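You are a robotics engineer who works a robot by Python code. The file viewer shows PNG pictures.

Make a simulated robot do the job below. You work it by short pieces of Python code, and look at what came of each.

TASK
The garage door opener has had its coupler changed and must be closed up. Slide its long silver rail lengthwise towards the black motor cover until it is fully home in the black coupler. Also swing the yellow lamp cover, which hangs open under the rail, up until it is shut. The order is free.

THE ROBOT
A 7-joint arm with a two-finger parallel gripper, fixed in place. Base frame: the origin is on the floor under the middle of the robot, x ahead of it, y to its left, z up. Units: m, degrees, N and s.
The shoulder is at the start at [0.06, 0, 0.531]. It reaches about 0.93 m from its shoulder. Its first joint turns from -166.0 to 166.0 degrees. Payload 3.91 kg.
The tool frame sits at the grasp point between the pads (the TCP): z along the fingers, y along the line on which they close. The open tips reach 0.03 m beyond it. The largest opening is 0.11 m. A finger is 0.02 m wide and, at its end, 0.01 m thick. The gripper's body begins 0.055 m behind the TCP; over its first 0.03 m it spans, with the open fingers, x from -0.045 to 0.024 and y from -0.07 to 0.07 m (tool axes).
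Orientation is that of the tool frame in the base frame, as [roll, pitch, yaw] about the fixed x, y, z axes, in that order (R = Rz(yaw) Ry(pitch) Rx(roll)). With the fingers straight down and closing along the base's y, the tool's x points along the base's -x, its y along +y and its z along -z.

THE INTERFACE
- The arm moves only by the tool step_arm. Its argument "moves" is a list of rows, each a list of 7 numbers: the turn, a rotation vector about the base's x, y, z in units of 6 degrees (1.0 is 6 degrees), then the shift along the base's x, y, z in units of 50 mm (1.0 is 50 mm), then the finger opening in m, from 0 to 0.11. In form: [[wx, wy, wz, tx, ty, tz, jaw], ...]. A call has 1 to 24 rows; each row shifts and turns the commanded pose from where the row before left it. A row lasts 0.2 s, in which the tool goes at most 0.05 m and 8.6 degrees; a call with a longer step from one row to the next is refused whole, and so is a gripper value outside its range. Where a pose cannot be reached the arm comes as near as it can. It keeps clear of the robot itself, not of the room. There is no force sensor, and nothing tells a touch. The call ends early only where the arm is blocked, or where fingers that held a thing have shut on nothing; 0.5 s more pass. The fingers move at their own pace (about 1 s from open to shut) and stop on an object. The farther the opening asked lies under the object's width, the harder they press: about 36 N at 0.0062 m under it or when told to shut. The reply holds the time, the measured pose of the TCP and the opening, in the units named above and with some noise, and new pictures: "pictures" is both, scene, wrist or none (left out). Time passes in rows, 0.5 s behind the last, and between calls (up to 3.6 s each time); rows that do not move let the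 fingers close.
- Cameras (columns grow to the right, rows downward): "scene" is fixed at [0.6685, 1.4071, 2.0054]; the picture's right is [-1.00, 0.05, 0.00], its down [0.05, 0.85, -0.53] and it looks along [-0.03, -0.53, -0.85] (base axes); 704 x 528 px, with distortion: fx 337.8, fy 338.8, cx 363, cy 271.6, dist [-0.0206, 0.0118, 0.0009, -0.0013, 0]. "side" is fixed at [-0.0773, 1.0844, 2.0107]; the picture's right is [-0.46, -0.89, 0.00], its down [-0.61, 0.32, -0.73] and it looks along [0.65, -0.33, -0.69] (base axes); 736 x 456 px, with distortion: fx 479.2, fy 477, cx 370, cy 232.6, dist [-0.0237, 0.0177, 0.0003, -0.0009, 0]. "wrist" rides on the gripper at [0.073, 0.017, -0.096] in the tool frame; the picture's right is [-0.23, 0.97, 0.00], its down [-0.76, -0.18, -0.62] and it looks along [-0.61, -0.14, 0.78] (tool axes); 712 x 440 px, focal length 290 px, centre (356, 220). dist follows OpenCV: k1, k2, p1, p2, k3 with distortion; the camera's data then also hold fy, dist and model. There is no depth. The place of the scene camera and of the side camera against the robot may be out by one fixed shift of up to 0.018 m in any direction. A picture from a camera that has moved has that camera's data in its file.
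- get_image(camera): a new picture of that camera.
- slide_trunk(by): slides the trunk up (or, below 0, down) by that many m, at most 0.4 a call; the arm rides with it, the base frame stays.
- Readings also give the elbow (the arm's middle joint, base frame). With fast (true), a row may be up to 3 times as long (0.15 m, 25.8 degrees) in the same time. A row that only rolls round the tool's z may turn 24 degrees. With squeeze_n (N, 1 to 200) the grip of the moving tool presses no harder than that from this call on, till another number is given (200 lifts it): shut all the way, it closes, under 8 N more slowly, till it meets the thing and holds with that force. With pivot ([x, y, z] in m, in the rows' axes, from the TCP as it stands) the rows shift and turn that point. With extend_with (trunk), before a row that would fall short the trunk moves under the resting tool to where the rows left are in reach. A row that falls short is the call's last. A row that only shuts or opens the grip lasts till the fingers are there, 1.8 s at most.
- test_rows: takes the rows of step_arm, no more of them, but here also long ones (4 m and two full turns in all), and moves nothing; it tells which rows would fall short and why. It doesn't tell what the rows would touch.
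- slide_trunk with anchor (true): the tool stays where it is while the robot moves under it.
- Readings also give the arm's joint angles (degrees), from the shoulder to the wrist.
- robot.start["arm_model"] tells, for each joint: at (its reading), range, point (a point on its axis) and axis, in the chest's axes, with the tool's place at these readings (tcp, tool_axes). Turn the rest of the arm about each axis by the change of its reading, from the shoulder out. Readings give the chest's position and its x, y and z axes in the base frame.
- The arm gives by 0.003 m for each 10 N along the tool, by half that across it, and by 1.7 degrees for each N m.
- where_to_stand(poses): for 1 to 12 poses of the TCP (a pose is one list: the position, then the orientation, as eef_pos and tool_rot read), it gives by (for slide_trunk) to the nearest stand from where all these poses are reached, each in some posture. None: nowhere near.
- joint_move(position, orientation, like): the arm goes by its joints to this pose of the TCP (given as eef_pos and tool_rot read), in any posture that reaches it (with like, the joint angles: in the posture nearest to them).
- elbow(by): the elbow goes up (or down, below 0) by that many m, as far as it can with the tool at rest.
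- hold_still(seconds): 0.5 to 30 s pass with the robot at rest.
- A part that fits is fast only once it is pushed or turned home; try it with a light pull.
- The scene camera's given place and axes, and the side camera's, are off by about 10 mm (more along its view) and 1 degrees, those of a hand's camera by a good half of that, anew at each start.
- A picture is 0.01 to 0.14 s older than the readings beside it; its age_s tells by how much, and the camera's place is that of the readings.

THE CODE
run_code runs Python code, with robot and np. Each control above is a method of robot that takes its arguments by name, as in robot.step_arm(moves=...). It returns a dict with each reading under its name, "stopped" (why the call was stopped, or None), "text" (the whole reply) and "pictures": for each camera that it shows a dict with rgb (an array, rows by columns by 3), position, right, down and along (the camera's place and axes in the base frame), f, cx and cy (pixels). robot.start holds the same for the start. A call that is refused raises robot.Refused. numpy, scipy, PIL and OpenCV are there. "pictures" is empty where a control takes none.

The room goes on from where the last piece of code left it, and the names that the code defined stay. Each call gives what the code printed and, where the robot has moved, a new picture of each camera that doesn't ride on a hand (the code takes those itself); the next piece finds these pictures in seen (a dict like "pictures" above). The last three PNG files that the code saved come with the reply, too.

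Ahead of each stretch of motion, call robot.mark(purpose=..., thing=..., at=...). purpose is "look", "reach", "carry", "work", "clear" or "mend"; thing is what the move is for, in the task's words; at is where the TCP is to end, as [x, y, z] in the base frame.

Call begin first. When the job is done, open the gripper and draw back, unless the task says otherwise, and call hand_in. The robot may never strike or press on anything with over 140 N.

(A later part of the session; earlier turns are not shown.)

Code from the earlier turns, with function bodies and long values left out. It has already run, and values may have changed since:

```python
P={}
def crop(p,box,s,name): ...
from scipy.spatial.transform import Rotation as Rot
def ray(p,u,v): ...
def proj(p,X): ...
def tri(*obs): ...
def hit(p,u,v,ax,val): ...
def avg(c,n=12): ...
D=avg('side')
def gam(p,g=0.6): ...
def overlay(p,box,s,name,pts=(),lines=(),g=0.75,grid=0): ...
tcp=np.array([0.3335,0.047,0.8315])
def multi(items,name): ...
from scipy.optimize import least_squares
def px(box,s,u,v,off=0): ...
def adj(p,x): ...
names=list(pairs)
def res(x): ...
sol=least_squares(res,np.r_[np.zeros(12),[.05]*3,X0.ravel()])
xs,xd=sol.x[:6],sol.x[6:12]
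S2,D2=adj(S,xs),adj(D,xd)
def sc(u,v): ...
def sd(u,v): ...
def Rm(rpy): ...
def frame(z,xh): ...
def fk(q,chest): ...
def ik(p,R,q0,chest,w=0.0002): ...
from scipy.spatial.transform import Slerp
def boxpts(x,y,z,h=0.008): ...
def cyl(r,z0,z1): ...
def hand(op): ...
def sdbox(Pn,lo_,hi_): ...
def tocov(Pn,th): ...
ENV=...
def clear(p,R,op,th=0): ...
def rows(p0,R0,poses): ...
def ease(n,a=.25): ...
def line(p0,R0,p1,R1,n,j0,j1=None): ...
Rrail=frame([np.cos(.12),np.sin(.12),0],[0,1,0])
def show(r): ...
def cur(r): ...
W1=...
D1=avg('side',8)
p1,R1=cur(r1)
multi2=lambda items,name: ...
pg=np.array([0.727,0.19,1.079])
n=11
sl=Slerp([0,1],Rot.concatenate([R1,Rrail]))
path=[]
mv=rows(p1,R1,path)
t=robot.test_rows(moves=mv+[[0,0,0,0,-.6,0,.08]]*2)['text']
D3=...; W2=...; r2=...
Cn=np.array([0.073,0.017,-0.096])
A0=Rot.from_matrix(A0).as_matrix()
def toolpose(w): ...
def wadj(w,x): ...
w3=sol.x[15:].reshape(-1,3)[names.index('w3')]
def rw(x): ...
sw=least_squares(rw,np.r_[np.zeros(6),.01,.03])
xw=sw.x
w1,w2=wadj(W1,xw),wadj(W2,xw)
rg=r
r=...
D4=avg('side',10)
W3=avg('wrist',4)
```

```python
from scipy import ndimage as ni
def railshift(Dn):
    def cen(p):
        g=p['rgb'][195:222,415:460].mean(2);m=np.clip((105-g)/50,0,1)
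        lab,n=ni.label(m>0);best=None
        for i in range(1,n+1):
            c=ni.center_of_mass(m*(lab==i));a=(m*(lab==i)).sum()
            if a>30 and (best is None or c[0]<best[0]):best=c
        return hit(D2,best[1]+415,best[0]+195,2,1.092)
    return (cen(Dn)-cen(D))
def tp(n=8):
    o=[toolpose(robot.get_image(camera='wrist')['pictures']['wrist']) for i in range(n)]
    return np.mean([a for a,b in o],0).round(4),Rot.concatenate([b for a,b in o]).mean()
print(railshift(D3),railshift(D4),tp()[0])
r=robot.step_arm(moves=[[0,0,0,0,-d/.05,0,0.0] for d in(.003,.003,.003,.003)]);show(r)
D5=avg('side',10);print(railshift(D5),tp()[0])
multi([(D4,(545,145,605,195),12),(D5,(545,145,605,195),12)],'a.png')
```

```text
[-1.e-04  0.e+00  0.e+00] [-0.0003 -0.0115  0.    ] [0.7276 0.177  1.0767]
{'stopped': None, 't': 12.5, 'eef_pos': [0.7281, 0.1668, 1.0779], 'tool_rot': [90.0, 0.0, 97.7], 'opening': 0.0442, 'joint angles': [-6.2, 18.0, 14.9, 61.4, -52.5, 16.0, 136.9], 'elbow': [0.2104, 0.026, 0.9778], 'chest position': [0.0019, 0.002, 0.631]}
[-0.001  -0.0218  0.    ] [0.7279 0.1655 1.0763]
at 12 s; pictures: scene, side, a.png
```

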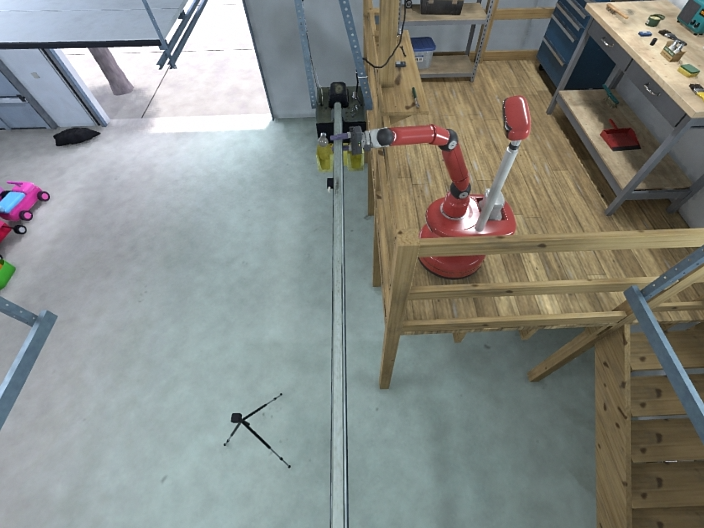

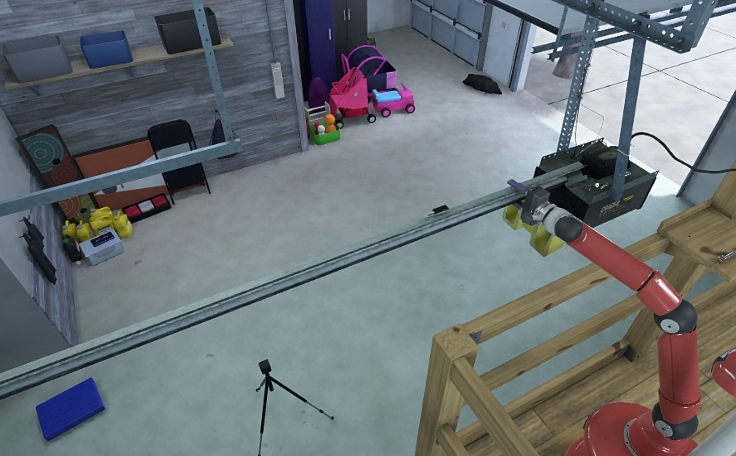

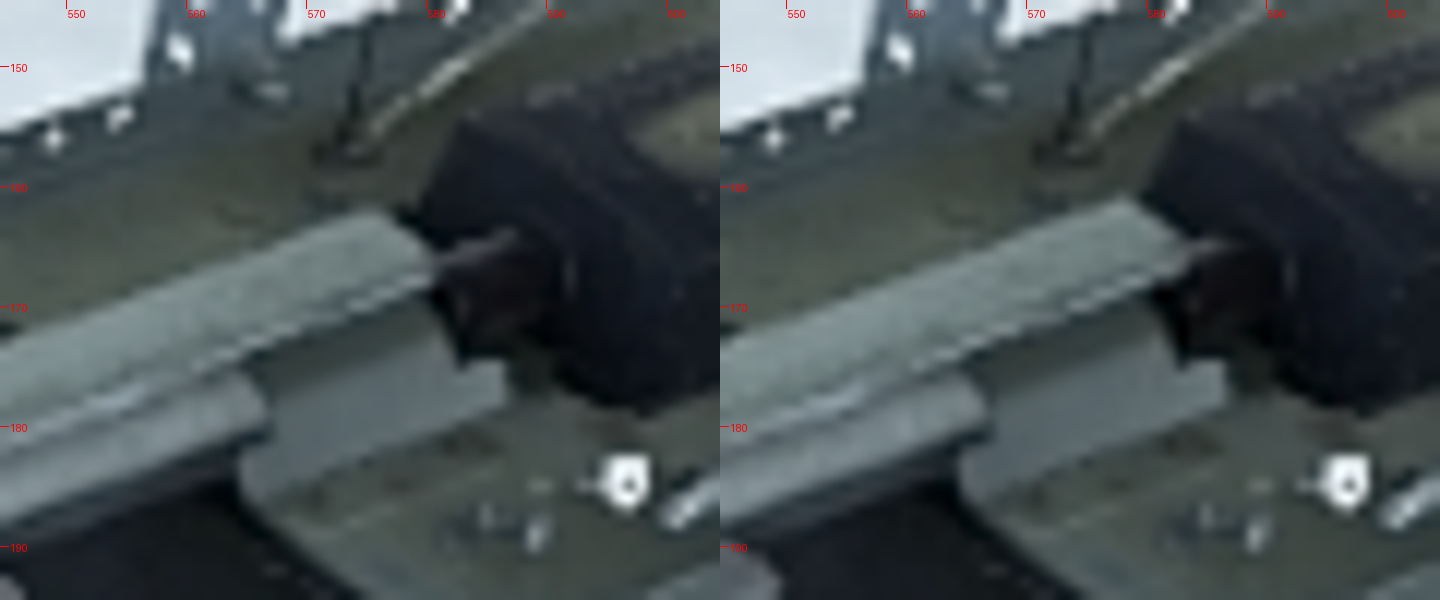

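```python
r=robot.step_arm(moves=[[0,0,0,0,-d/.05,0,0.0] for d in(.003,.003,.002,.002)]);show(r)
D6=avg('side',10);print(railshift(D6),tp()[0])
multi([(D5,(545,145,605,195),12),(D6,(545,145,605,195),12)],'a.png')
```

```text
{'stopped': None, 't': 13.5, 'eef_pos': [0.7268, 0.1608, 1.0771], 'tool_rot': [90.0, 0.0, 97.9], 'opening': 0.0442, 'joint angles': [-4.7, 17.7, 15.8, 61.9, -51.0, 15.3, 135.4], 'elbow': [0.2058, 0.0243, 0.9781], 'chest position': [0.0017, 0.0036, 0.6314]}
[-0.0011 -0.0267  0.    ] [0.7277 0.1614 1.077 ]
at 14 s; pictures: scene, side, a.png
```

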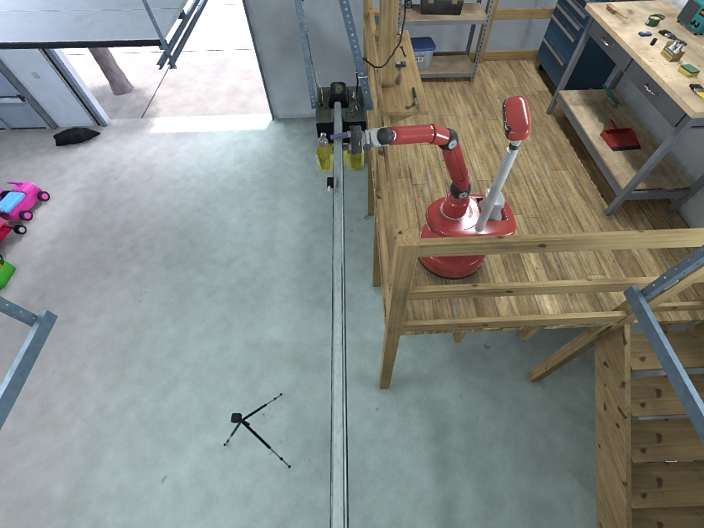

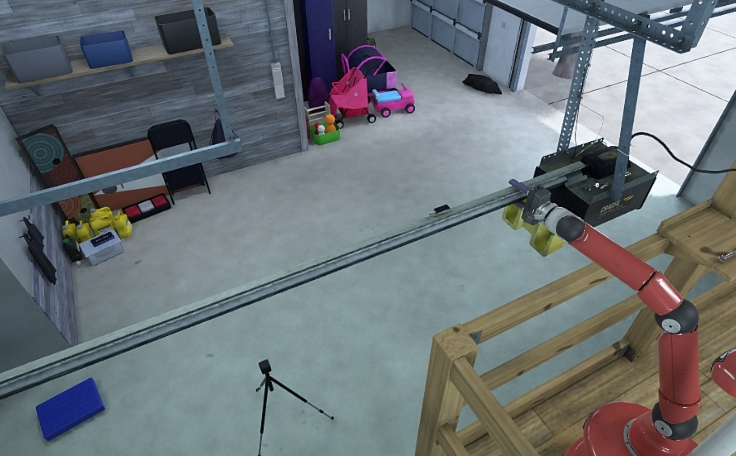

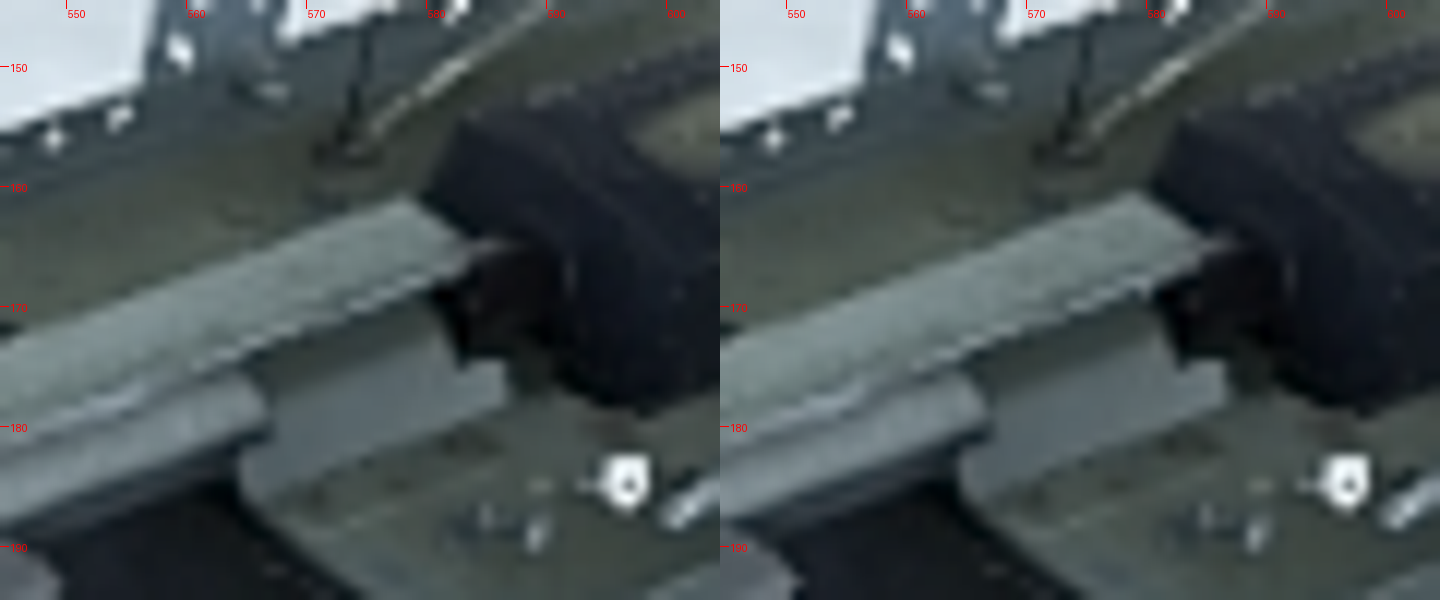

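```python
print(r['text'])
for rr in (r2,rg,r):
    print(rr['chest axes'],rr['chest position'],fk(rr['joint angles'],np.zeros(3))[0].round(4),rr['eef_pos'])
W4=avg('wrist',6);S6=avg('scene',10)
multi([(W3,(200,100,520,330),2.4),(W4,(200,100,520,330),2.4)],'a.png')
overlay(D6,(560,148,610,188),22,'b.png',grid=5,g=.4)
overlay(D,(560,148,610,188),22,'c.png',grid=5,g=.4)
```

```text
t: 13.5
eef_pos: [0.7268, 0.1608, 1.0771]
tool_rot: [90.0, 0.0, 97.9]
opening: 0.0442
joint angles: [-4.7, 17.7, 15.8, 61.9, -51.0, 15.3, 135.4]
elbow: [0.2058, 0.0243, 0.9781]
joints allow a turn about the tool's z of: [120.0, -320.0]
trunk travel left (down, up): [-0.186, 0.004]
chest position: [0.0017, 0.0036, 0.6314]
chest axes: [[1.0, 0.0006, -0.0028], [-0.0006, 1.0, -0.0059], [0.0028, 0.0059, 1.0]]
[[1.0, 0.0, -0.0024], [0.0, 1.0, -0.0019], [0.0024, 0.0019, 1.0]] [0.0016, 0.0015, 0.6324] [0.7275 0.1885 0.4497] [0.7304, 0.1913, 1.0778]
[[1.0, 0.0001, -0.0021], [-0.0001, 1.0, -0.0022], [0.0021, 0.0022, 1.0]] [0.0014, 0.0017, 0.6324] [0.7263 0.1884 0.4496] [0.7299, 0.1921, 1.0786]
[[1.0, 0.0006, -0.0028], [-0.0006, 1.0, -0.0059], [0.0028, 0.0059, 1.0]] [0.0017, 0.0036, 0.6314] [0.7252 0.1539 0.4502] [0.7268, 0.1608, 1.0771]
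at 14 s; pictures: a.png, b.png, c.png
```

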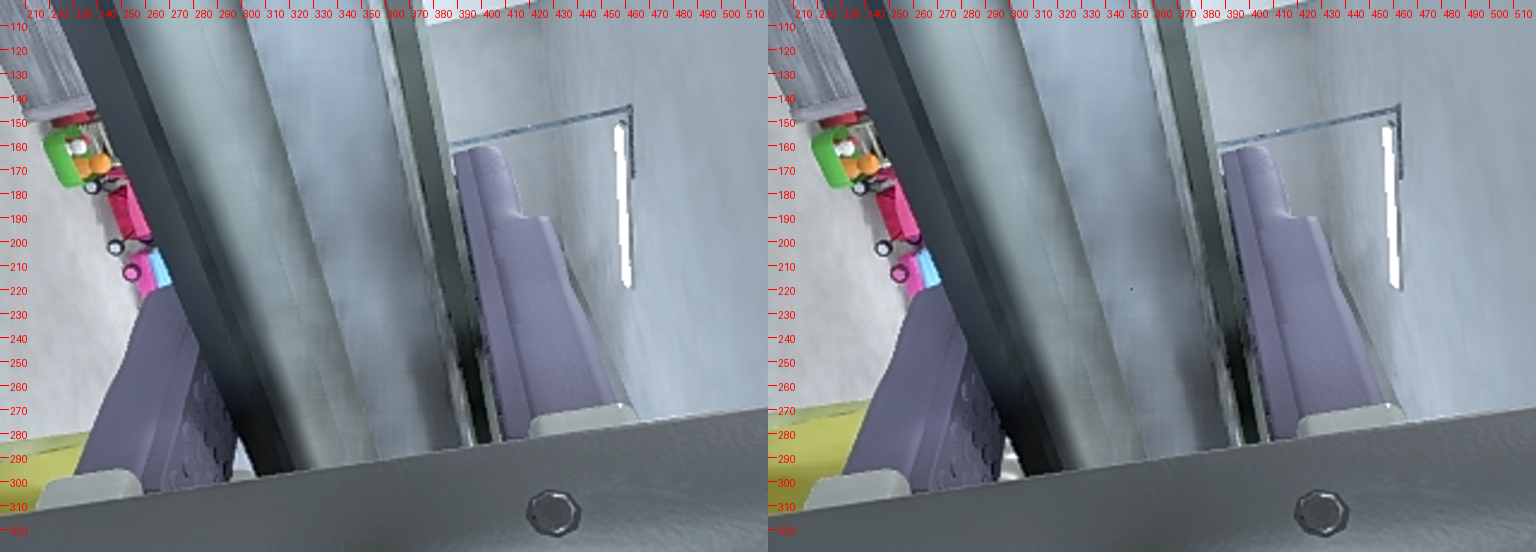

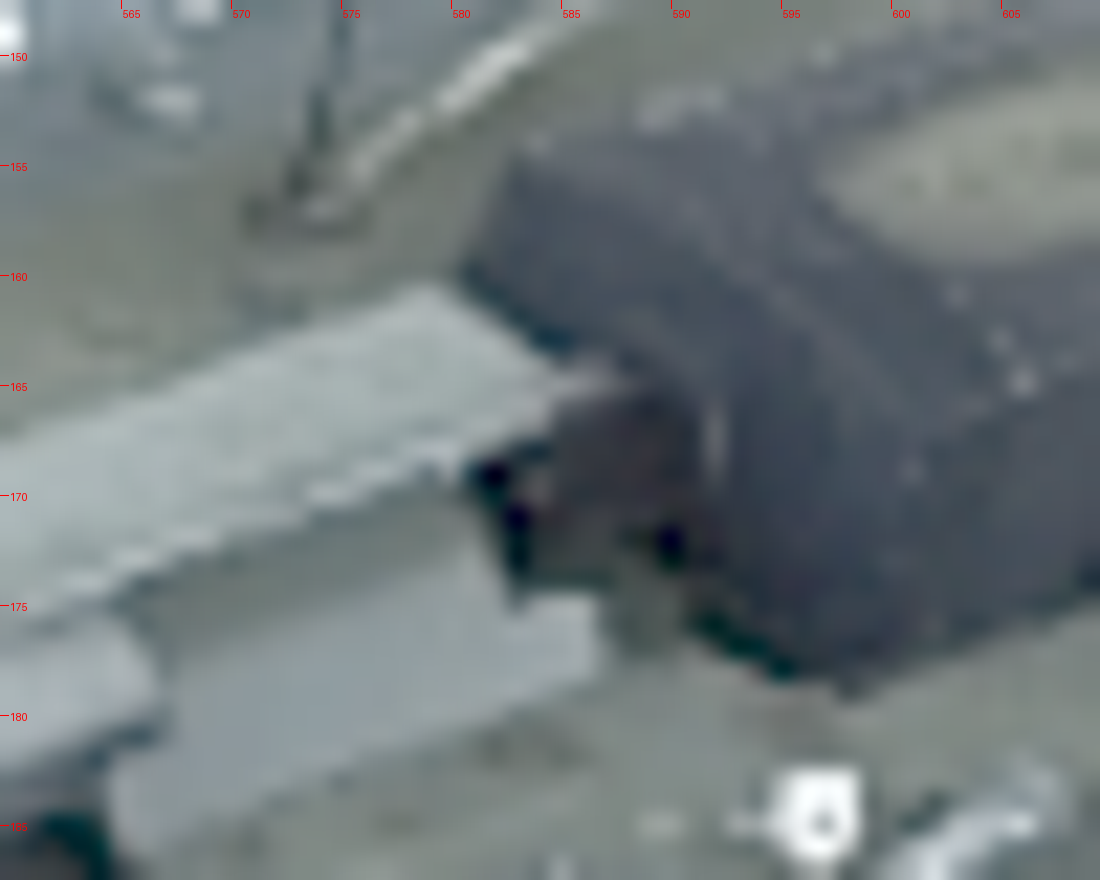

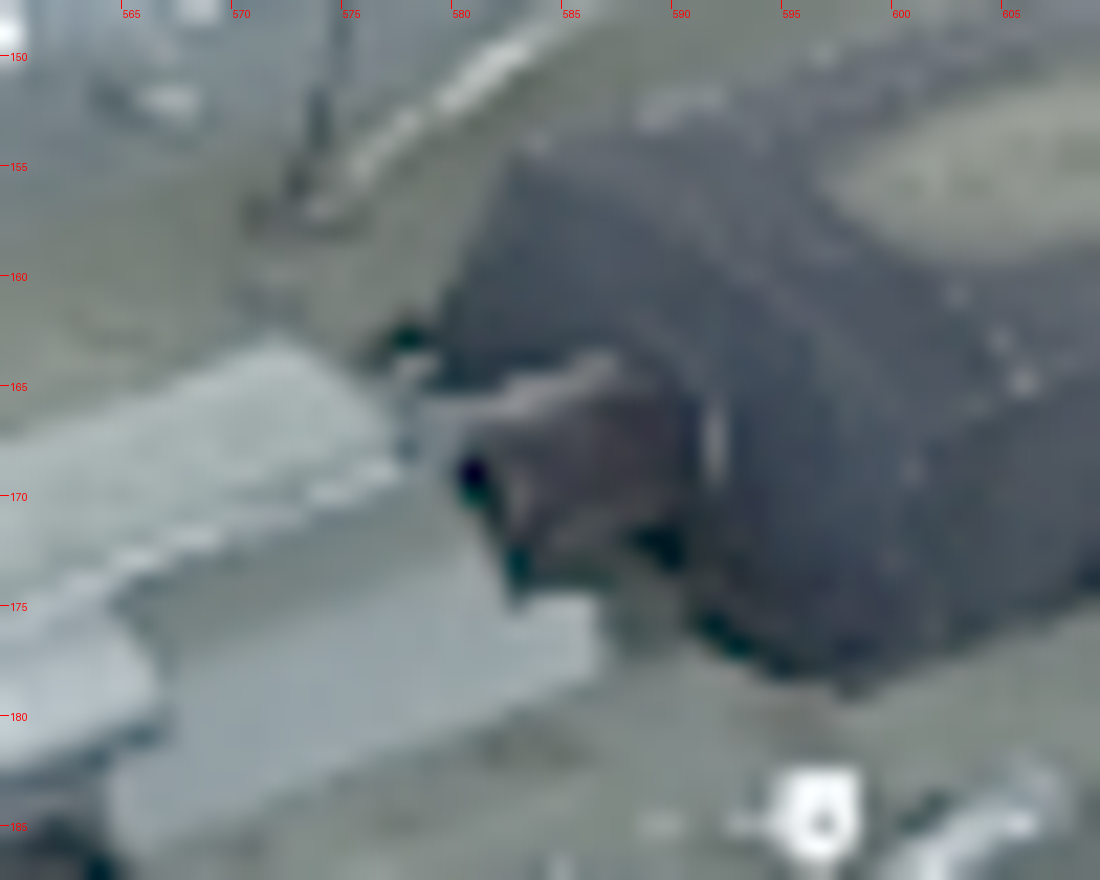

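```python
r=robot.step_arm(moves=[[0,0,0,0,-d/.05,0,0.0] for d in(.002,.002,.001)]);show(r);print(r['chest axes'],fk(r['joint angles'],np.zeros(3))[0].round(4))
D7=avg('side',12);print(railshift(D7),tp()[0])
multi([(D6,(545,145,605,195),12),(D7,(545,145,605,195),12)],'a.png')
```

```text
{'stopped': None, 't': 14.3, 'eef_pos': [0.7267, 0.1606, 1.0771], 'tool_rot': [90.0, 0.0, 98.0], 'opening': 0.0442, 'joint angles': [-4.0, 17.5, 16.4, 62.1, -50.3, 15.0, 134.6], 'elbow': [0.2074, 0.02, 0.9787], 'chest position': [0.0018, 0.0039, 0.631]}
[[1.0, 0.0008, -0.0031], [-0.0008, 1.0, -0.0071], [0.0031, 0.0071, 1.0]] [0.7242 0.1523 0.4514]
[-0.001  -0.0267  0.    ] [0.728  0.1606 1.076 ]
at 14 s; pictures: scene, side, a.png
```

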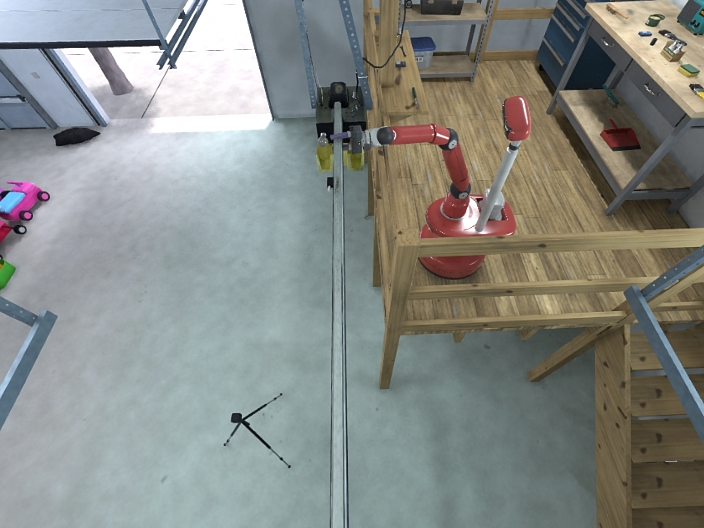

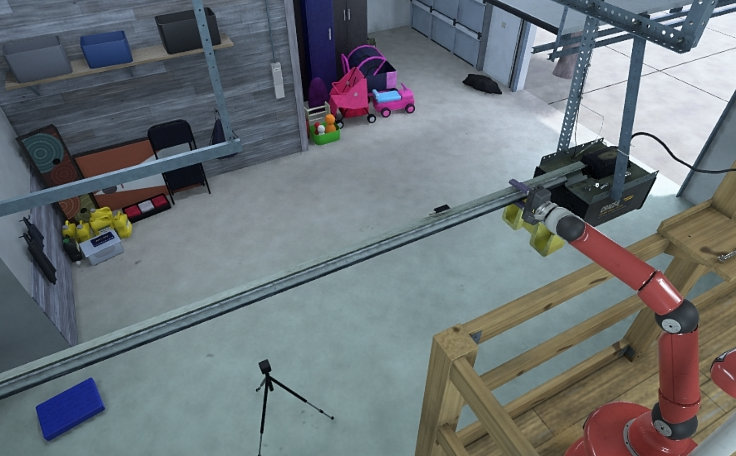

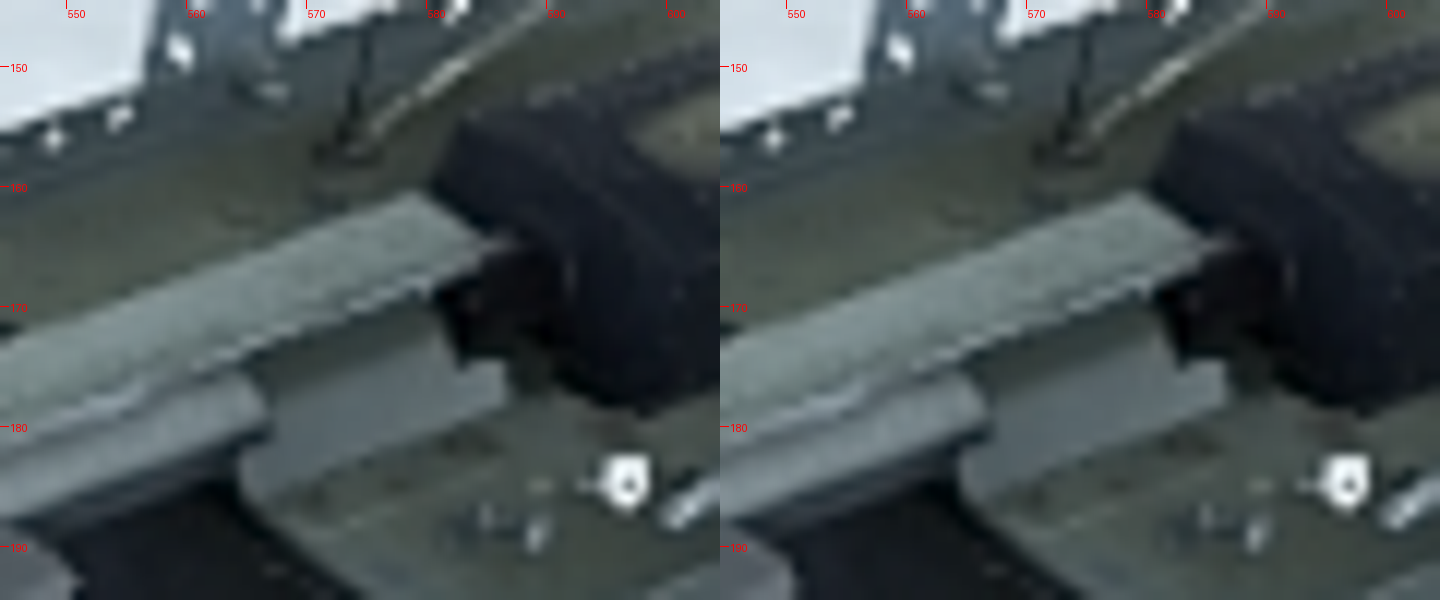

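```python
HG=np.array([0,-0.014,0.949]);COV=([.615,0.004,-.101],[.84,.085,0])
ch=np.array([0.0015,0.0015,0.631])
def dirn(yaw,pit):
    y,p=np.radians([yaw,pit]);return np.array([np.cos(y)*np.cos(p),np.sin(y)*np.cos(p),-np.sin(p)])
def ori(yaw,pit,roll):
    d=dirn(yaw,pit);return frame(d,np.cross([0,0,1],d))*Rot.from_rotvec([0,0,np.radians(roll)])
F0,B0=hand(0)
def contact(th,R,e=0.062,zc=0.005,gap=0):
    # TCP so that the finger touches the near bottom edge (or the face) at distance e along the cover
    Rc=Rot.from_rotvec([np.radians(th),0,0]);Rl=Rc.inv()*R
    d=Rl.apply([0,0,1]);nn=np.cross(d,[0,1,0]);nn/=np.linalg.norm(nn)
    if nn[0]<0:nn=np.array([0,0,1.])
    base=np.array([.615,e,-.101])-d*zc;f=Rl.apply(F0)
    a,b=0,.06
    for i in range(14):
        m=(a+b)/2
        if sdbox(f+base-nn*m,*COV)>0:b=m
        else:a=m
    return Rc.apply(base-nn*(b+gap))+HG
def armclear(q):
    pts=fk(q,ch)[2];seg=np.linspace(pts[4],pts[5],30)
    return sdbox(seg,*ENV['railing'])-.042
qn=np.array([-15,25,3,70,-40,70,110.])
out=[]
for yaw in(-20,-30,-40,-50,-60):
  for pit in(35,40,45,50,55):
    for roll in(-20,0,20,45):
        R=ori(yaw,pit,roll);p=contact(0,R);c=clear(p,R,0)
        if min(c['railing'],c['cov_b'])<0.004:continue
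        q,er=ik(p,R,qn,ch,w=.0003)
        d=dirn(yaw,pit)
        out.append((round(min(c['railing'],c['cov_b'],c['motor'],armclear(q)),3),yaw,pit,roll,round(np.degrees(np.arctan2(-d[2],d[0]))),p.round(3),c,round(armclear(q),3),q.round(0),round(er,3)))
for o in sorted(out,key=lambda o:-o[0])[:22]:print(*o)
```

```text
0.008 -50 50 45 62 [0.604 0.05  0.847] {'railing': 0.01, 'motor': 0.048, 'rail': 0.084, 'cov_b': 0.008, 'cov_f': 0.0} 0.041 [-68.  42. -92.  78.  19.  68. 172.] 0.001
0.007 -60 45 20 63 [0.603 0.051 0.846] {'railing': 0.007, 'motor': 0.062, 'rail': 0.081, 'cov_b': 0.008, 'cov_f': 0.0} 0.038 [-65.  34. -74.  75.  -7.  70. 172.] 0.001
0.007 -60 45 45 63 [0.603 0.051 0.846] {'railing': 0.009, 'motor': 0.058, 'rail': 0.087, 'cov_b': 0.01, 'cov_f': 0.0} 0.007 [ -65.   56. -106.   75.   32.   75.  172.] 0.001
0.006 -50 55 45 66 [0.604 0.05  0.848] {'railing': 0.018, 'motor': 0.043, 'rail': 0.075, 'cov_b': 0.006, 'cov_f': 0.0} 0.051 [-64.  39. -88.  74.  19.  73. 172.] 0.001
0.006 -60 40 20 59 [0.603 0.051 0.845] {'railing': 0.006, 'motor': 0.068, 'rail': 0.09, 'cov_b': 0.011, 'cov_f': 0.0} 0.024 [-69.  37. -80.  78.  -6.  66. 172.] 0.001
0.006 -60 50 45 67 [0.603 0.051 0.847] {'railing': 0.014, 'motor': 0.051, 'rail': 0.08, 'cov_b': 0.006, 'cov_f': 0.0} 0.017 [ -63.   54. -103.   72.   32.   79.  172.] 0.001
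0.004 -60 50 20 67 [0.602 0.051 0.847] {'railing': 0.009, 'motor': 0.055, 'rail': 0.074, 'cov_b': 0.004, 'cov_f': 0.0} 0.05 [-60.  31. -67.  72.  -7.  74. 172.] 0.001
0.004 -60 55 45 71 [0.602 0.05  0.848] {'railing': 0.017, 'motor': 0.045, 'rail': 0.074, 'cov_b': 0.004, 'cov_f': 0.0} 0.025 [ -60.   51. -101.   70.   33.   83.  172.] 0.001
-0.005 -60 40 45 59 [0.604 0.051 0.846] {'railing': 0.004, 'motor': 0.064, 'rail': 0.094, 'cov_b': 0.015, 'cov_f': 0.0} -0.005 [ -66.   59. -108.   78.   32.   71.  172.] 0.001
at 14 s; pictures: none, as the robot has not moved
```

```python
wt=adj({'position':Cn,'right':A0[:,0],'down':A0[:,1],'along':A0[:,2],'f':290.5,'cx':356.,'cy':220.},xw)
for a in[(255,650),(1120,528)]:print('front edge',hit(wt,a[0]/2,a[1]/2,2,-.055),hit(wt,a[0]/2,a[1]/2,0,.02))
for a in[(153,803),(1235,690)]:print('back edge',hit(wt,a[0]/2,a[1]/2,0,.02))
for a in[(900,300),(925,303),(958,355),(988,357),(1090,505),(1120,510)]:print('finger op .095',hit(wt,a[0]/2,a[1]/2,0,.0095))
def boxl(x,y,z):
    L=[]
    for a in x:
        for b in y:L.append([[a,b,z[0]],[a,b,z[1]]])
        for c in z:L.append([[a,y[0],c],[a,y[1],c]])
    for b in y:
        for c in z:L.append([[x[0],b,c],[x[1],b,c]])
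    return L
L=boxl((-.045,.024),(-.052,.052),(-.085,-.055))+boxl((.06,.105),(-.005,.045),(-.135,-.09))+[[[rr*np.cos(a),rr*np.sin(a),z] for a in np.linspace(0,6.3,30)] for rr,z in[(.035,-.125),(.042,-.17)]]
for nm,pic,pp,RR,box,s in[('a.png',adj(D1,xd),p1,R1,(520,190,640,270),9),('b.png',D2,tcp,Rm([180,0,180]),(580,250,670,340),10),('c.png',S2,tcp,Rm([180,0,180]),(395,115,450,185),13)]:
    overlay(pic,box,s,nm,lines=[RR.apply(l)+pp for l in L],g=.6)
```

```text
front edge [ 0.0243 -0.051  -0.055 ] [ 0.02   -0.0568 -0.0516]
front edge [ 0.0238  0.0538 -0.055 ] [ 0.02   0.056 -0.052]
back edge [ 0.02   -0.0566 -0.0709]
back edge [ 0.02    0.0556 -0.0711]
finger op .095 [0.0095 0.0523 0.0314]
finger op .095 [0.0095 0.057  0.0275]
finger op .095 [0.0095 0.0568 0.0039]
finger op .095 [0.0095 0.0616 0.0013]
finger op .095 [ 0.0095  0.0608 -0.0391]
finger op .095 [ 0.0095  0.0638 -0.0408]
at 14 s; pictures: a.png, b.png, c.png
```

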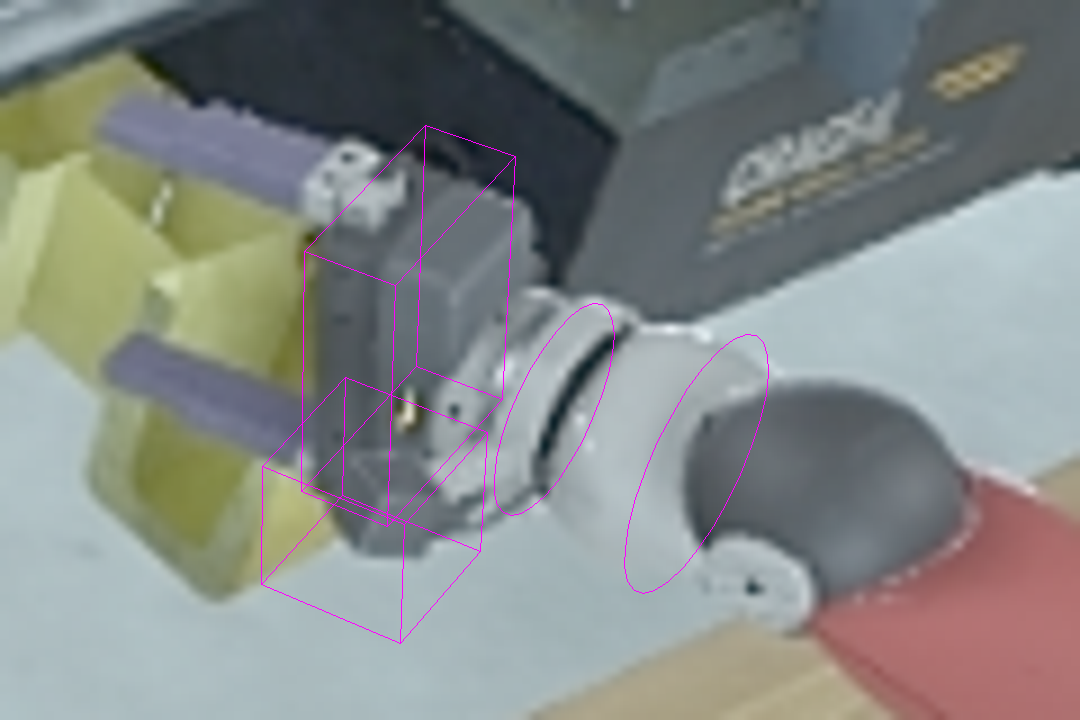

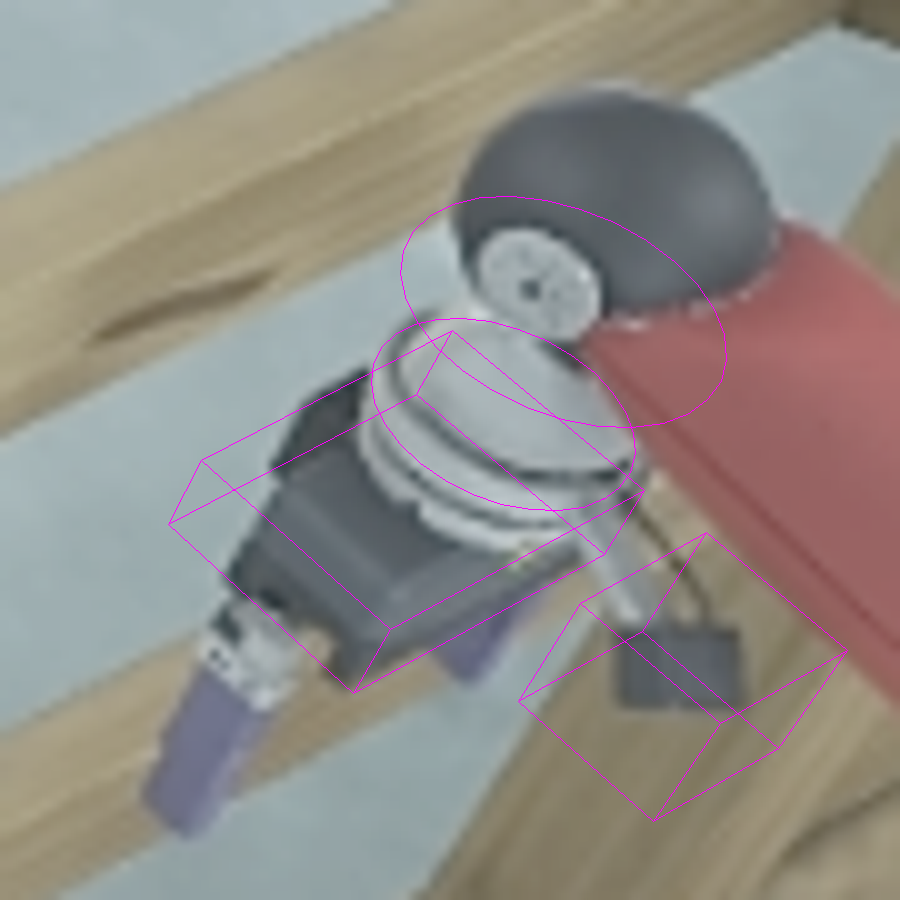

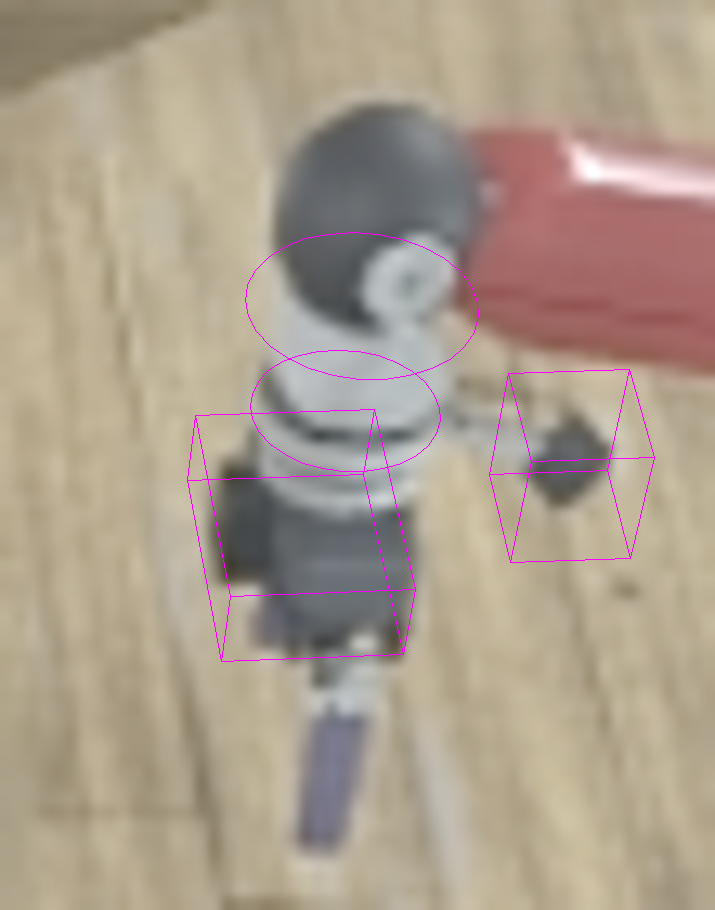

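```python
def fing(op,s):
    o=op/2
    return np.r_[boxpts((-.01,.01),(o,o+.0095),(0.003,.03),.004),boxpts((-.01,.01),(o,o+.014),(-.04,.003),.004),boxpts((-.013,.013),(o,o+.0165),(-.07,-.04),.008)]*[1,s,1]
BODY=np.r_[boxpts((-.024,.024),(-.056,.056),(-.105,-.052),.01),boxpts((-.045,-.024),(-.032,.032),(-.10,-.057),.01),cyl(.036,-.135,-.105),cyl(.042,-.245,-.135),boxpts((.062,.098),(.002,.038),(-.125,-.09),.012),boxpts((.03,.07),(.003,.023),(-.125,-.105),.012)]
def hand(op):return np.r_[fing(op,1),fing(op,-1)],BODY
def contact(th,R,op=0,s=1,e=0.062,zc=0.006,gap=0):
    Rc=Rot.from_rotvec([np.radians(th),0,0]);Rl=Rc.inv()*R
    d=Rl.apply([0,0,1]);nn=np.cross(d,[0,1,0]);nn/=np.linalg.norm(nn)
    if nn[0]<0:nn=np.array([0,0,1.])
    F=fing(op,s) if op>0 else hand(0)[0]
    base=np.array([.615,e,-.101])-Rl.apply([0,s*(op/2+.005) if op>0 else 0,zc]);f=Rl.apply(F[F[:,2]>-.04])
    a,b=0,.06
    for i in range(9):
        m=(a+b)/2
        if sdbox(f+base-nn*m,*COV)>0:b=m
        else:a=m
    return Rc.apply(base-nn*(b+gap))+HG
out=[]
for op,s in[(0,1),(.07,1),(.07,-1),(.11,1),(.11,-1)]:
 for yaw in(0,-15,-30,-45,-60):
  for pit in(30,37,45,52,60):
    d=dirn(yaw,pit);slope=np.degrees(np.arctan2(-d[2],d[0]))
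    if slope>63:continue
    for roll in range(-300,60,20):
        R=ori(yaw,pit,roll);p=contact(0,R,op,s);c=clear(p,R,op)
        of=sdbox(tocov(R.apply(fing(op,-s))+p,0),*COV) if op else 1
        m=min(c['railing'],c['cov_b'],c['motor'],of)
        if m>0.006:out.append([m,op,s,yaw,pit,roll,round(slope),p.round(3),c,round(of,3),R])
out.sort(key=lambda o:-o[0]);print(len(out))
for o in out[:45]:
    q,er=ik(o[7],o[-1],np.array([-15,25,3,65,-40,70,np.clip(150+o[5],-170,170)]),ch,w=.0003)
    print(*o[:-1],round(armclear(q),3),q.round(0),round(er,3))
```

```text
-5.  69. -58.  81.  83.] 0.0
0.02 0.07 1 -60 37 -300 56 [0.628 0.08  0.83 ] {'railing': 0.024, 'motor': 0.073, 'rail': 0.106, 'cov_b': 0.02, 'cov_f': 0.0} 0.04 0.012 [ -26.   24.   -3.   74.  -53.   81. -118.] 0.0
0.02 0.11 1 -60 37 -300 56 [0.64  0.094 0.822] {'railing': 0.03, 'motor': 0.073, 'rail': 0.106, 'cov_b': 0.02, 'cov_f': 0.0} 0.07 0.005 [ -27.   27.   -3.   70.  -52.   81. -118.] 0.0
0.02 0.11 -1 -60 37 -120 56 [0.64  0.094 0.822] {'railing': 0.025, 'motor': 0.073, 'rail': 0.145, 'cov_b': 0.02, 'cov_f': 0.0} 0.07 0.005 [-27.  27.  -3.  70. -52.  81.  62.] 0.0
0.019 0.11 1 -45 37 -260 47 [0.65  0.089 0.853] {'railing': 0.033, 'motor': 0.074, 'rail': 0.11, 'cov_b': 0.019, 'cov_f': 0.0} 0.03 0.031 [-23.  21.   0.  74. -52.  70. -89.] 0.0
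0.018 0.11 1 -60 37 -280 56 [0.652 0.087 0.837] {'railing': 0.048, 'motor': 0.073, 'rail': 0.094, 'cov_b': 0.018, 'cov_f': 0.0} 0.037 0.017 [ -27.   28.   -4.   65.  -51.   82. -101.] 0.0
0.018 0.11 -1 -60 37 -100 56 [0.652 0.087 0.837] {'railing': 0.048, 'motor': 0.073, 'rail': 0.126, 'cov_b': 0.018, 'cov_f': 0.0} 0.037 0.017 [-27.  28.  -4.  65. -51.  82.  78.] 0.0
0.01732456600187511 0.07 1 -60 30 -280 49 [0.636 0.075 0.838] {'railing': 0.018, 'motor': 0.073, 'rail': 0.115, 'cov_b': 0.024, 'cov_f': 0.0} 0.017 0.0 [-28.  24.  -4.  74. -59.  80. -95.] 0.0
0.01732456600187511 0.07 -1 -60 30 -100 49 [0.636 0.075 0.838] {'railing': 0.018, 'motor': 0.073, 'rail': 0.155, 'cov_b': 0.018, 'cov_f': 0.0} 0.017 0.0 [-28.  25.  -4.  74. -59.  80.  85.] 0.0
0.017189614474637262 0.07 1 -60 37 -280 56 [0.636 0.075 0.84 ] {'railing': 0.037, 'motor': 0.073, 'rail': 0.103, 'cov_b': 0.018, 'cov_f': 0.0} 0.017 0.02 [ -26.   25.   -3.   70.  -52.   81. -100.] 0.0
0.017 0.11 1 0 45 -240 45 [0.625 0.1   0.866] {'railing': 0.017, 'motor': 0.033, 'rail': 0.111, 'cov_b': 0.018, 'cov_f': 0.0} 0.07 0.063 [  -6.    7.    8.   87.  -16.   43. -129.] 0.001
0.016 0.07 1 -30 45 -260 49 [0.627 0.082 0.85 ] {'railing': 0.019, 'motor': 0.05, 'rail': 0.115, 'cov_b': 0.016, 'cov_f': 0.0} 0.024 0.047 [ -16.   13.    4.   83.  -40.   59. -107.] 0.0
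0.016 0.11 1 -30 45 -260 49 [0.639 0.098 0.853] {'railing': 0.03, 'motor': 0.065, 'rail': 0.104, 'cov_b': 0.016, 'cov_f': 0.0} 0.055 0.051 [ -17.   15.    5.   78.  -41.   61. -107.] 0.0
0.016 0.11 1 -45 37 -280 47 [0.642 0.098 0.837] {'railing': 0.016, 'motor': 0.073, 'rail': 0.109, 'cov_b': 0.023, 'cov_f': 0.0} 0.057 0.016 [ -24.   20.    1.   78.  -54.   69. -106.] 0.0
0.016 0.11 1 -45 45 -300 55 [0.626 0.103 0.825] {'railing': 0.016, 'motor': 0.072, 'rail': 0.108, 'cov_b': 0.019, 'cov_f': 0.0} 0.085 0.025 [ -22.   19.    2.   78.  -45.   71. -130.] 0.0
0.016 0.11 1 -45 45 -280 55 [0.64  0.098 0.839] {'railing': 0.036, 'motor': 0.071, 'rail': 0.094, 'cov_b': 0.016, 'cov_f': 0.0} 0.059 0.038 [ -21.   21.    2.   73.  -44.   72. -113.] 0.0
0.016 0.11 -1 -45 37 -100 47 [0.642 0.098 0.837] {'railing': 0.016, 'motor': 0.073, 'rail': 0.153, 'cov_b': 0.021, 'cov_f': 0.0} 0.057 0.016 [-24.  20.   1.  78. -54.  69.  74.] 0.0
0.015 0.11 1 -30 37 -240 41 [0.646 0.086 0.869] {'railing': 0.027, 'motor': 0.05, 'rail': 0.125, 'cov_b': 0.015, 'cov_f': 0.0} 0.029 0.045 [-18.  14.   3.  81. -49.  57. -81.] 0.0
0.014 0.07 1 -45 45 -300 55 [0.618 0.085 0.832] {'railing': 0.014, 'motor': 0.072, 'rail': 0.108, 'cov_b': 0.019, 'cov_f': 0.0} 0.049 0.031 [ -21.   17.    2.   80.  -45.   70. -131.] 0.0
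0.014 0.07 1 -45 45 -280 55 [0.628 0.082 0.842] {'railing': 0.027, 'motor': 0.071, 'rail': 0.102, 'cov_b': 0.014, 'cov_f': 0.0} 0.031 0.041 [ -20.   18.    2.   76.  -44.   71. -113.] 0.0
0.014 0.11 1 -15 45 -260 46 [0.626 0.104 0.853] {'railing': 0.014, 'motor': 0.061, 'rail': 0.111, 'cov_b': 0.021, 'cov_f': 0.0} 0.075 0.05 [ -13.   10.    7.   86.  -33.   49. -122.] 0.0
0.014 0.11 1 -15 52 -280 53 [0.611 0.108 0.84 ] {'railing': 0.014, 'motor': 0.06, 'rail': 0.11, 'cov_b': 0.016, 'cov_f': 0.0} 0.091 0.053 [ -12.   10.    8.   85.  -27.   55. -147.] 0.0
0.014 0.11 -1 -45 45 -100 55 [0.64  0.098 0.839] {'railing': 0.021, 'motor': 0.071, 'rail': 0.139, 'cov_b': 0.014, 'cov_f': 0.0} 0.059 0.039 [-21.  21.   2.  73. -44.  72.  67.] 0.0
0.013 0 1 -60 37 40 56 [0.604 0.052 0.846] {'railing': 0.013, 'motor': 0.065, 'rail': 0.104, 'cov_b': 0.018, 'cov_f': 0.0} 1 -0.004 [ -69.   56. -104.   79.   24.   66.  172.] 0.001
0.013 0.07 1 -15 52 -260 53 [0.619 0.086 0.851] {'railing': 0.017, 'motor': 0.044, 'rail': 0.105, 'cov_b': 0.013, 'cov_f': 0.0} 0.04 0.064 [  -9.   10.    7.   83.  -24.   56. -131.] 0.0
0.013 0.07 1 -45 52 -300 61 [0.617 0.086 0.836] {'railing': 0.027, 'motor': 0.071, 'rail': 0.096, 'cov_b': 0.013, 'cov_f': 0.0} 0.048 0.051 [ -18.   18.    3.   75.  -37.   73. -137.] 0.0
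0.013 0.07 1 -45 52 40 61 [0.604 0.086 0.829] {'railing': 0.014, 'motor': 0.073, 'rail': 0.103, 'cov_b': 0.013, 'cov_f': 0.0} 0.057 0.037 [-70.  36. -83.  79.  11.  65. 172.] 0.001
0.013 0.07 -1 -60 37 -120 56 [0.628 0.08  0.83 ] {'railing': 0.013, 'motor': 0.073, 'rail': 0.151, 'cov_b': 0.017, 'cov_f': 0.0} 0.04 0.012 [-26.  24.  -3.  73. -53.  81.  62.] 0.0
0.013 0.11 1 0 52 -260 52 [0.612 0.107 0.853] {'railing': 0.013, 'motor': 0.052, 'rail': 0.105, 'cov_b': 0.017, 'cov_f': 0.0} 0.089 0.066 [  -6.    8.    9.   85.  -14.   50. -150.] 0.001
0.013 0.11 1 -15 52 -260 53 [0.627 0.104 0.853] {'railing': 0.025, 'motor': 0.058, 'rail': 0.098, 'cov_b': 0.013, 'cov_f': 0.0} 0.075 0.067 [ -10.   13.    9.   80.  -26.   57. -129.] 0.0
0.013 0.11 1 -30 52 -280 56 [0.626 0.105 0.841] {'railing': 0.028, 'motor': 0.065, 'rail': 0.095, 'cov_b': 0.013, 'cov_f': 0.0} 0.079 0.055 [ -15.   16.    6.   77.  -34.   65. -130.] 0.0
0.013 0.11 1 -45 30 -260 39 [0.65  0.09  0.852] {'railing': 0.013, 'motor': 0.075, 'rail': 0.121, 'cov_b': 0.025, 'cov_f': 0.0} 0.031 0.01 [-25.  20.  -0.  79. -61.  68. -82.] 0.0
0.013 0.11 1 -45 52 -300 61 [0.624 0.104 0.829] {'railing': 0.031, 'motor': 0.071, 'rail': 0.096, 'cov_b': 0.013, 'cov_f': 0.0} 0.085 0.044 [ -20.   20.    4.   73.  -38.   74. -136.] 0.0
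0.012 0.07 1 -15 45 -240 46 [0.626 0.079 0.859] {'railing': 0.013, 'motor': 0.021, 'rail': 0.125, 'cov_b': 0.012, 'cov_f': 0.0} 0.022 0.056 [ -10.    9.    6.   87.  -30.   48. -106.] 0.0
0.012 0.11 1 -15 37 -240 38 [0.635 0.095 0.867] {'railing': 0.012, 'motor': 0.041, 'rail': 0.127, 'cov_b': 0.021, 'cov_f': 0.0} 0.053 0.042 [-14.   8.   5.  89. -42.  43. -95.] 0.0
0.012 0.11 1 -15 45 -240 46 [0.637 0.094 0.866] {'railing': 0.025, 'motor': 0.034, 'rail': 0.112, 'cov_b': 0.012, 'cov_f': 0.0} 0.052 0.063 [ -11.   11.    7.   82.  -31.   51. -106.] 0.0
0.012 0.11 1 -30 45 -280 49 [0.627 0.105 0.839] {'railing': 0.012, 'motor': 0.069, 'rail': 0.109, 'cov_b': 0.02, 'cov_f': 0.0} 0.078 0.036 [ -18.   14.    5.   83.  -42.   60. -123.] 0.0
0.012 0.11 -1 -45 30 -80 39 [0.65  0.09  0.852] {'railing': 0.012, 'motor': 0.075, 'rail': 0.142, 'cov_b': 0.018, 'cov_f': 0.0} 0.031 0.01 [-25.  20.  -0.  79. -61.  68.  98.] 0.0
0.011 0 1 -30 52 -300 56 [0.603 0.05  0.847] {'railing': 0.013, 'motor': 0.03, 'rail': 0.103, 'cov_b': 0.011, 'cov_f': 0.0} 1 0.06 [ -11.   10.    4.   84.  -31.   61. -156.] 0.0
0.011 0 1 -45 45 40 55 [0.603 0.051 0.846] {'railing': 0.011, 'motor': 0.049, 'rail': 0.103, 'cov_b': 0.013, 'cov_f': 0.0} 1 0.04 [-73.  35. -87.  84.   6.  57. 172.] 0.001
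0.011 0 1 -60 37 20 56 [0.602 0.052 0.845] {'railing': 0.011, 'motor': 0.068, 'rail': 0.107, 'cov_b': 0.012, 'cov_f': 0.0} 1 0.016 [-71.  40. -83.  80.  -6.  63. 172.] 0.001
0.011 0.07 1 0 52 -240 52 [0.619 0.083 0.859] {'railing': 0.016, 'motor': 0.016, 'rail': 0.108, 'cov_b': 0.011, 'cov_f': 0.0} 0.035 0.072 [  -3.    9.    9.   84.  -11.   51. -134.] 0.001
0.011 0.07 1 -15 52 -280 53 [0.608 0.088 0.843] {'railing': 0.011, 'motor': 0.056, 'rail': 0.111, 'cov_b': 0.013, 'cov_f': 0.0} 0.051 0.056 [ -10.    9.    7.   86.  -25.   54. -150.] 0.0
0.011 0.07 1 -30 52 -300 56 [0.607 0.088 0.835] {'railing': 0.011, 'motor': 0.068, 'rail': 0.107, 'cov_b': 0.016, 'cov_f': 0.0} 0.054 0.048 [ -15.   12.    5.   83.  -33.   62. -150.] 0.0
at 14 s; pictures: none, as the robot has not moved
```

```python
for o in out[:5]:print(*o[:-1])
qc=np.array([-24,24,0,70,-50,75,75.])
for op in(.09,.11):
 for yaw in(-45,-50,-55):
  for pit in(38,42):
    for roll in(-100,-85,-70):
        R=ori(yaw,pit,roll);p=contact(0,R,op,-1);c=clear(p,R,op);d=dirn(yaw,pit)
        of=sdbox(tocov(R.apply(fing(op,1))+p,0),*COV)
        q,er=ik(p,R,qc,ch,w=.0003)
        print(op,yaw,pit,roll,round(np.degrees(np.arctan2(-d[2],d[0]))),p.round(3),c['railing'],c['cov_b'],round(of,3),round(armclear(q),3),q.round(0))
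```

```text
0.024 0.11 1 -60 30 -280 49 [0.653 0.087 0.835] {'railing': 0.028, 'motor': 0.073, 'rail': 0.106, 'cov_b': 0.024, 'cov_f': 0.0} 0.035
0.024 0.11 -1 -60 30 -100 49 [0.653 0.087 0.835] {'railing': 0.029, 'motor': 0.073, 'rail': 0.146, 'cov_b': 0.024, 'cov_f': 0.0} 0.035
0.02 0.07 1 -60 37 -300 56 [0.628 0.08  0.83 ] {'railing': 0.024, 'motor': 0.073, 'rail': 0.106, 'cov_b': 0.02, 'cov_f': 0.0} 0.04
0.02 0.11 1 -60 37 -300 56 [0.64  0.094 0.822] {'railing': 0.03, 'motor': 0.073, 'rail': 0.106, 'cov_b': 0.02, 'cov_f': 0.0} 0.07
0.02 0.11 -1 -60 37 -120 56 [0.64  0.094 0.822] {'railing': 0.025, 'motor': 0.073, 'rail': 0.145, 'cov_b': 0.02, 'cov_f': 0.0} 0.07
0.09 -45 38 -100 48 [0.635 0.09  0.838] 0.015 0.014 0.043 0.019 [-24.  19.   0.  79. -52.  69.  73.]
0.09 -45 38 -85 48 [0.641 0.085 0.848] 0.025 0.01 0.023 0.029 [-24.  19.  -1.  77. -51.  69.  86.]
0.09 -45 38 -70 48 [0.646 0.077 0.859] 0.036 0.005 0.006 0.04 [-24.  19.  -3.  75. -50.  69.  98.]
0.09 -45 42 -100 52 [0.635 0.09  0.839] 0.015 0.009 0.044 0.031 [-22.  19.   1.  77. -48.  70.  69.]
0.09 -45 42 -85 52 [0.641 0.084 0.849] 0.035 0.005 0.024 0.04 [-22.  20.  -0.  74. -46.  70.  82.]
0.09 -45 42 -70 52 [0.647 0.076 0.86 ] 0.042 0.001 0.005 0.05 [-22.  20.  -2.  72. -45.  71.  94.]
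0.09 -50 38 -100 51 [0.638 0.087 0.838] 0.023 0.013 0.038 0.021 [-24.  21.  -0.  76. -52.  73.  75.]
0.09 -50 38 -85 51 [0.644 0.082 0.849] 0.035 0.008 0.016 0.03 [-25.  22.  -2.  73. -51.  73.  88.]
0.09 -50 38 -70 51 [0.648 0.074 0.859] 0.044 0.003 -0.002 0.04 [-25.  22.  -4.  71. -50.  73. 100.]
0.09 -50 42 -100 54 [0.638 0.088 0.839] 0.027 0.008 0.039 0.032 [-23.  21.   1.  73. -48.  75.  72.]
0.09 -50 42 -85 54 [0.644 0.081 0.849] 0.042 0.004 0.016 0.041 [-23.  22.  -1.  70. -47.  75.  84.]
0.09 -50 42 -70 54 [0.648 0.073 0.86 ] 0.048 -0.001 -0.003 0.049 [-23.  23.  -3.  68. -45.  75.  97.]
0.09 -55 38 -100 54 [0.641 0.084 0.838] 0.033 0.012 0.033 0.021 [-25.  24.  -1.  72. -52.  78.  77.]
0.09 -55 38 -85 54 [0.647 0.078 0.85 ] 0.045 0.007 0.008 0.031 [-25.  24.  -3.  69. -51.  78.  90.]
0.09 -55 38 -70 54 [0.65 0.07 0.86] 0.053 0.001 -0.01 0.04 [-25.  24.  -5.  67. -49.  78. 102.]
0.09 -55 42 -100 58 [0.64  0.085 0.84 ] 0.039 0.007 0.033 0.032 [-23.  24.  -0.  69. -48.  79.  74.]
0.09 -55 42 -85 58 [0.647 0.078 0.85 ] 0.049 0.003 0.01 0.041 [-23.  25.  -2.  66. -47.  79.  87.]
0.09 -55 42 -70 58 [0.65  0.069 0.86 ] 0.055 -0.002 -0.01 0.048 [-24.  25.  -4.  64. -45.  79.  99.]
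0.11 -45 38 -100 48 [0.642 0.098 0.837] 0.018 0.02 0.057 0.019 [-24.  20.   1.  77. -52.  69.  73.]
0.11 -45 38 -85 48 [0.648 0.091 0.849] 0.031 0.01 0.036 0.03 [-24.  21.  -1.  75. -51.  70.  85.]
0.11 -45 38 -70 48 [0.654 0.082 0.862] 0.044 0.004 0.016 0.042 [-24.  21.  -3.  72. -49.  70.  97.]
0.11 -45 42 -100 52 [0.641 0.098 0.838] 0.021 0.016 0.059 0.03 [-22.  21.   2.  75. -48.  71.  69.]
0.11 -45 42 -85 52 [0.648 0.091 0.849] 0.041 0.005 0.036 0.041 [-23.  21.  -0.  72. -46.  71.  82.]
0.11 -45 42 -70 52 [0.655 0.081 0.862] 0.05 -0.0 0.015 0.052 [-22.  22.  -2.  69. -45.  72.  94.]
0.11 -50 38 -100 51 [0.645 0.095 0.837] 0.028 0.019 0.051 0.02 [-25.  23.  -0.  73. -52.  74.  75.]
0.11 -50 38 -85 51 [0.652 0.088 0.849] 0.041 0.009 0.027 0.031 [-25.  23.  -2.  70. -51.  74.  87.]
0.11 -50 38 -70 51 [0.656 0.078 0.862] 0.052 0.003 0.007 0.042 [-25.  24.  -4.  68. -49.  74.  99.]
0.11 -50 42 -100 54 [0.644 0.095 0.838] 0.033 0.015 0.052 0.031 [-23.  23.   1.  71. -48.  75.  72.]
0.11 -50 42 -85 54 [0.652 0.087 0.85 ] 0.05 0.004 0.027 0.041 [-23.  24.  -1.  68. -46.  76.  84.]
0.11 -50 42 -70 54 [0.657 0.077 0.862] 0.057 -0.001 0.006 0.05 [-23.  24.  -3.  65. -45.  76.  96.]
0.11 -55 38 -100 54 [0.648 0.091 0.837] 0.038 0.018 0.044 0.02 [-25.  25.  -1.  69. -52.  78.  77.]
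0.11 -55 38 -85 54 [0.656 0.084 0.85 ] 0.052 0.008 0.017 0.031 [-25.  26.  -3.  66. -50.  79.  89.]
0.11 -55 38 -70 54 [0.659 0.074 0.863] 0.062 0.001 -0.003 0.041 [-25.  26.  -5.  64. -49.  79. 101.]
0.11 -55 42 -100 58 [0.648 0.091 0.838] 0.047 0.014 0.045 0.03 [-23.  26.  -0.  67. -48.  80.  74.]
0.11 -55 42 -85 58 [0.656 0.083 0.851] 0.058 0.003 0.018 0.04 [-23.  27.  -2.  63. -46.  80.  86.]
0.11 -55 42 -70 58 [0.659 0.073 0.863] 0.064 -0.003 -0.004 0.047 [-23.  27.  -4.  61. -45.  80.  98.]
at 14 s; pictures: none, as the robot has not moved
```

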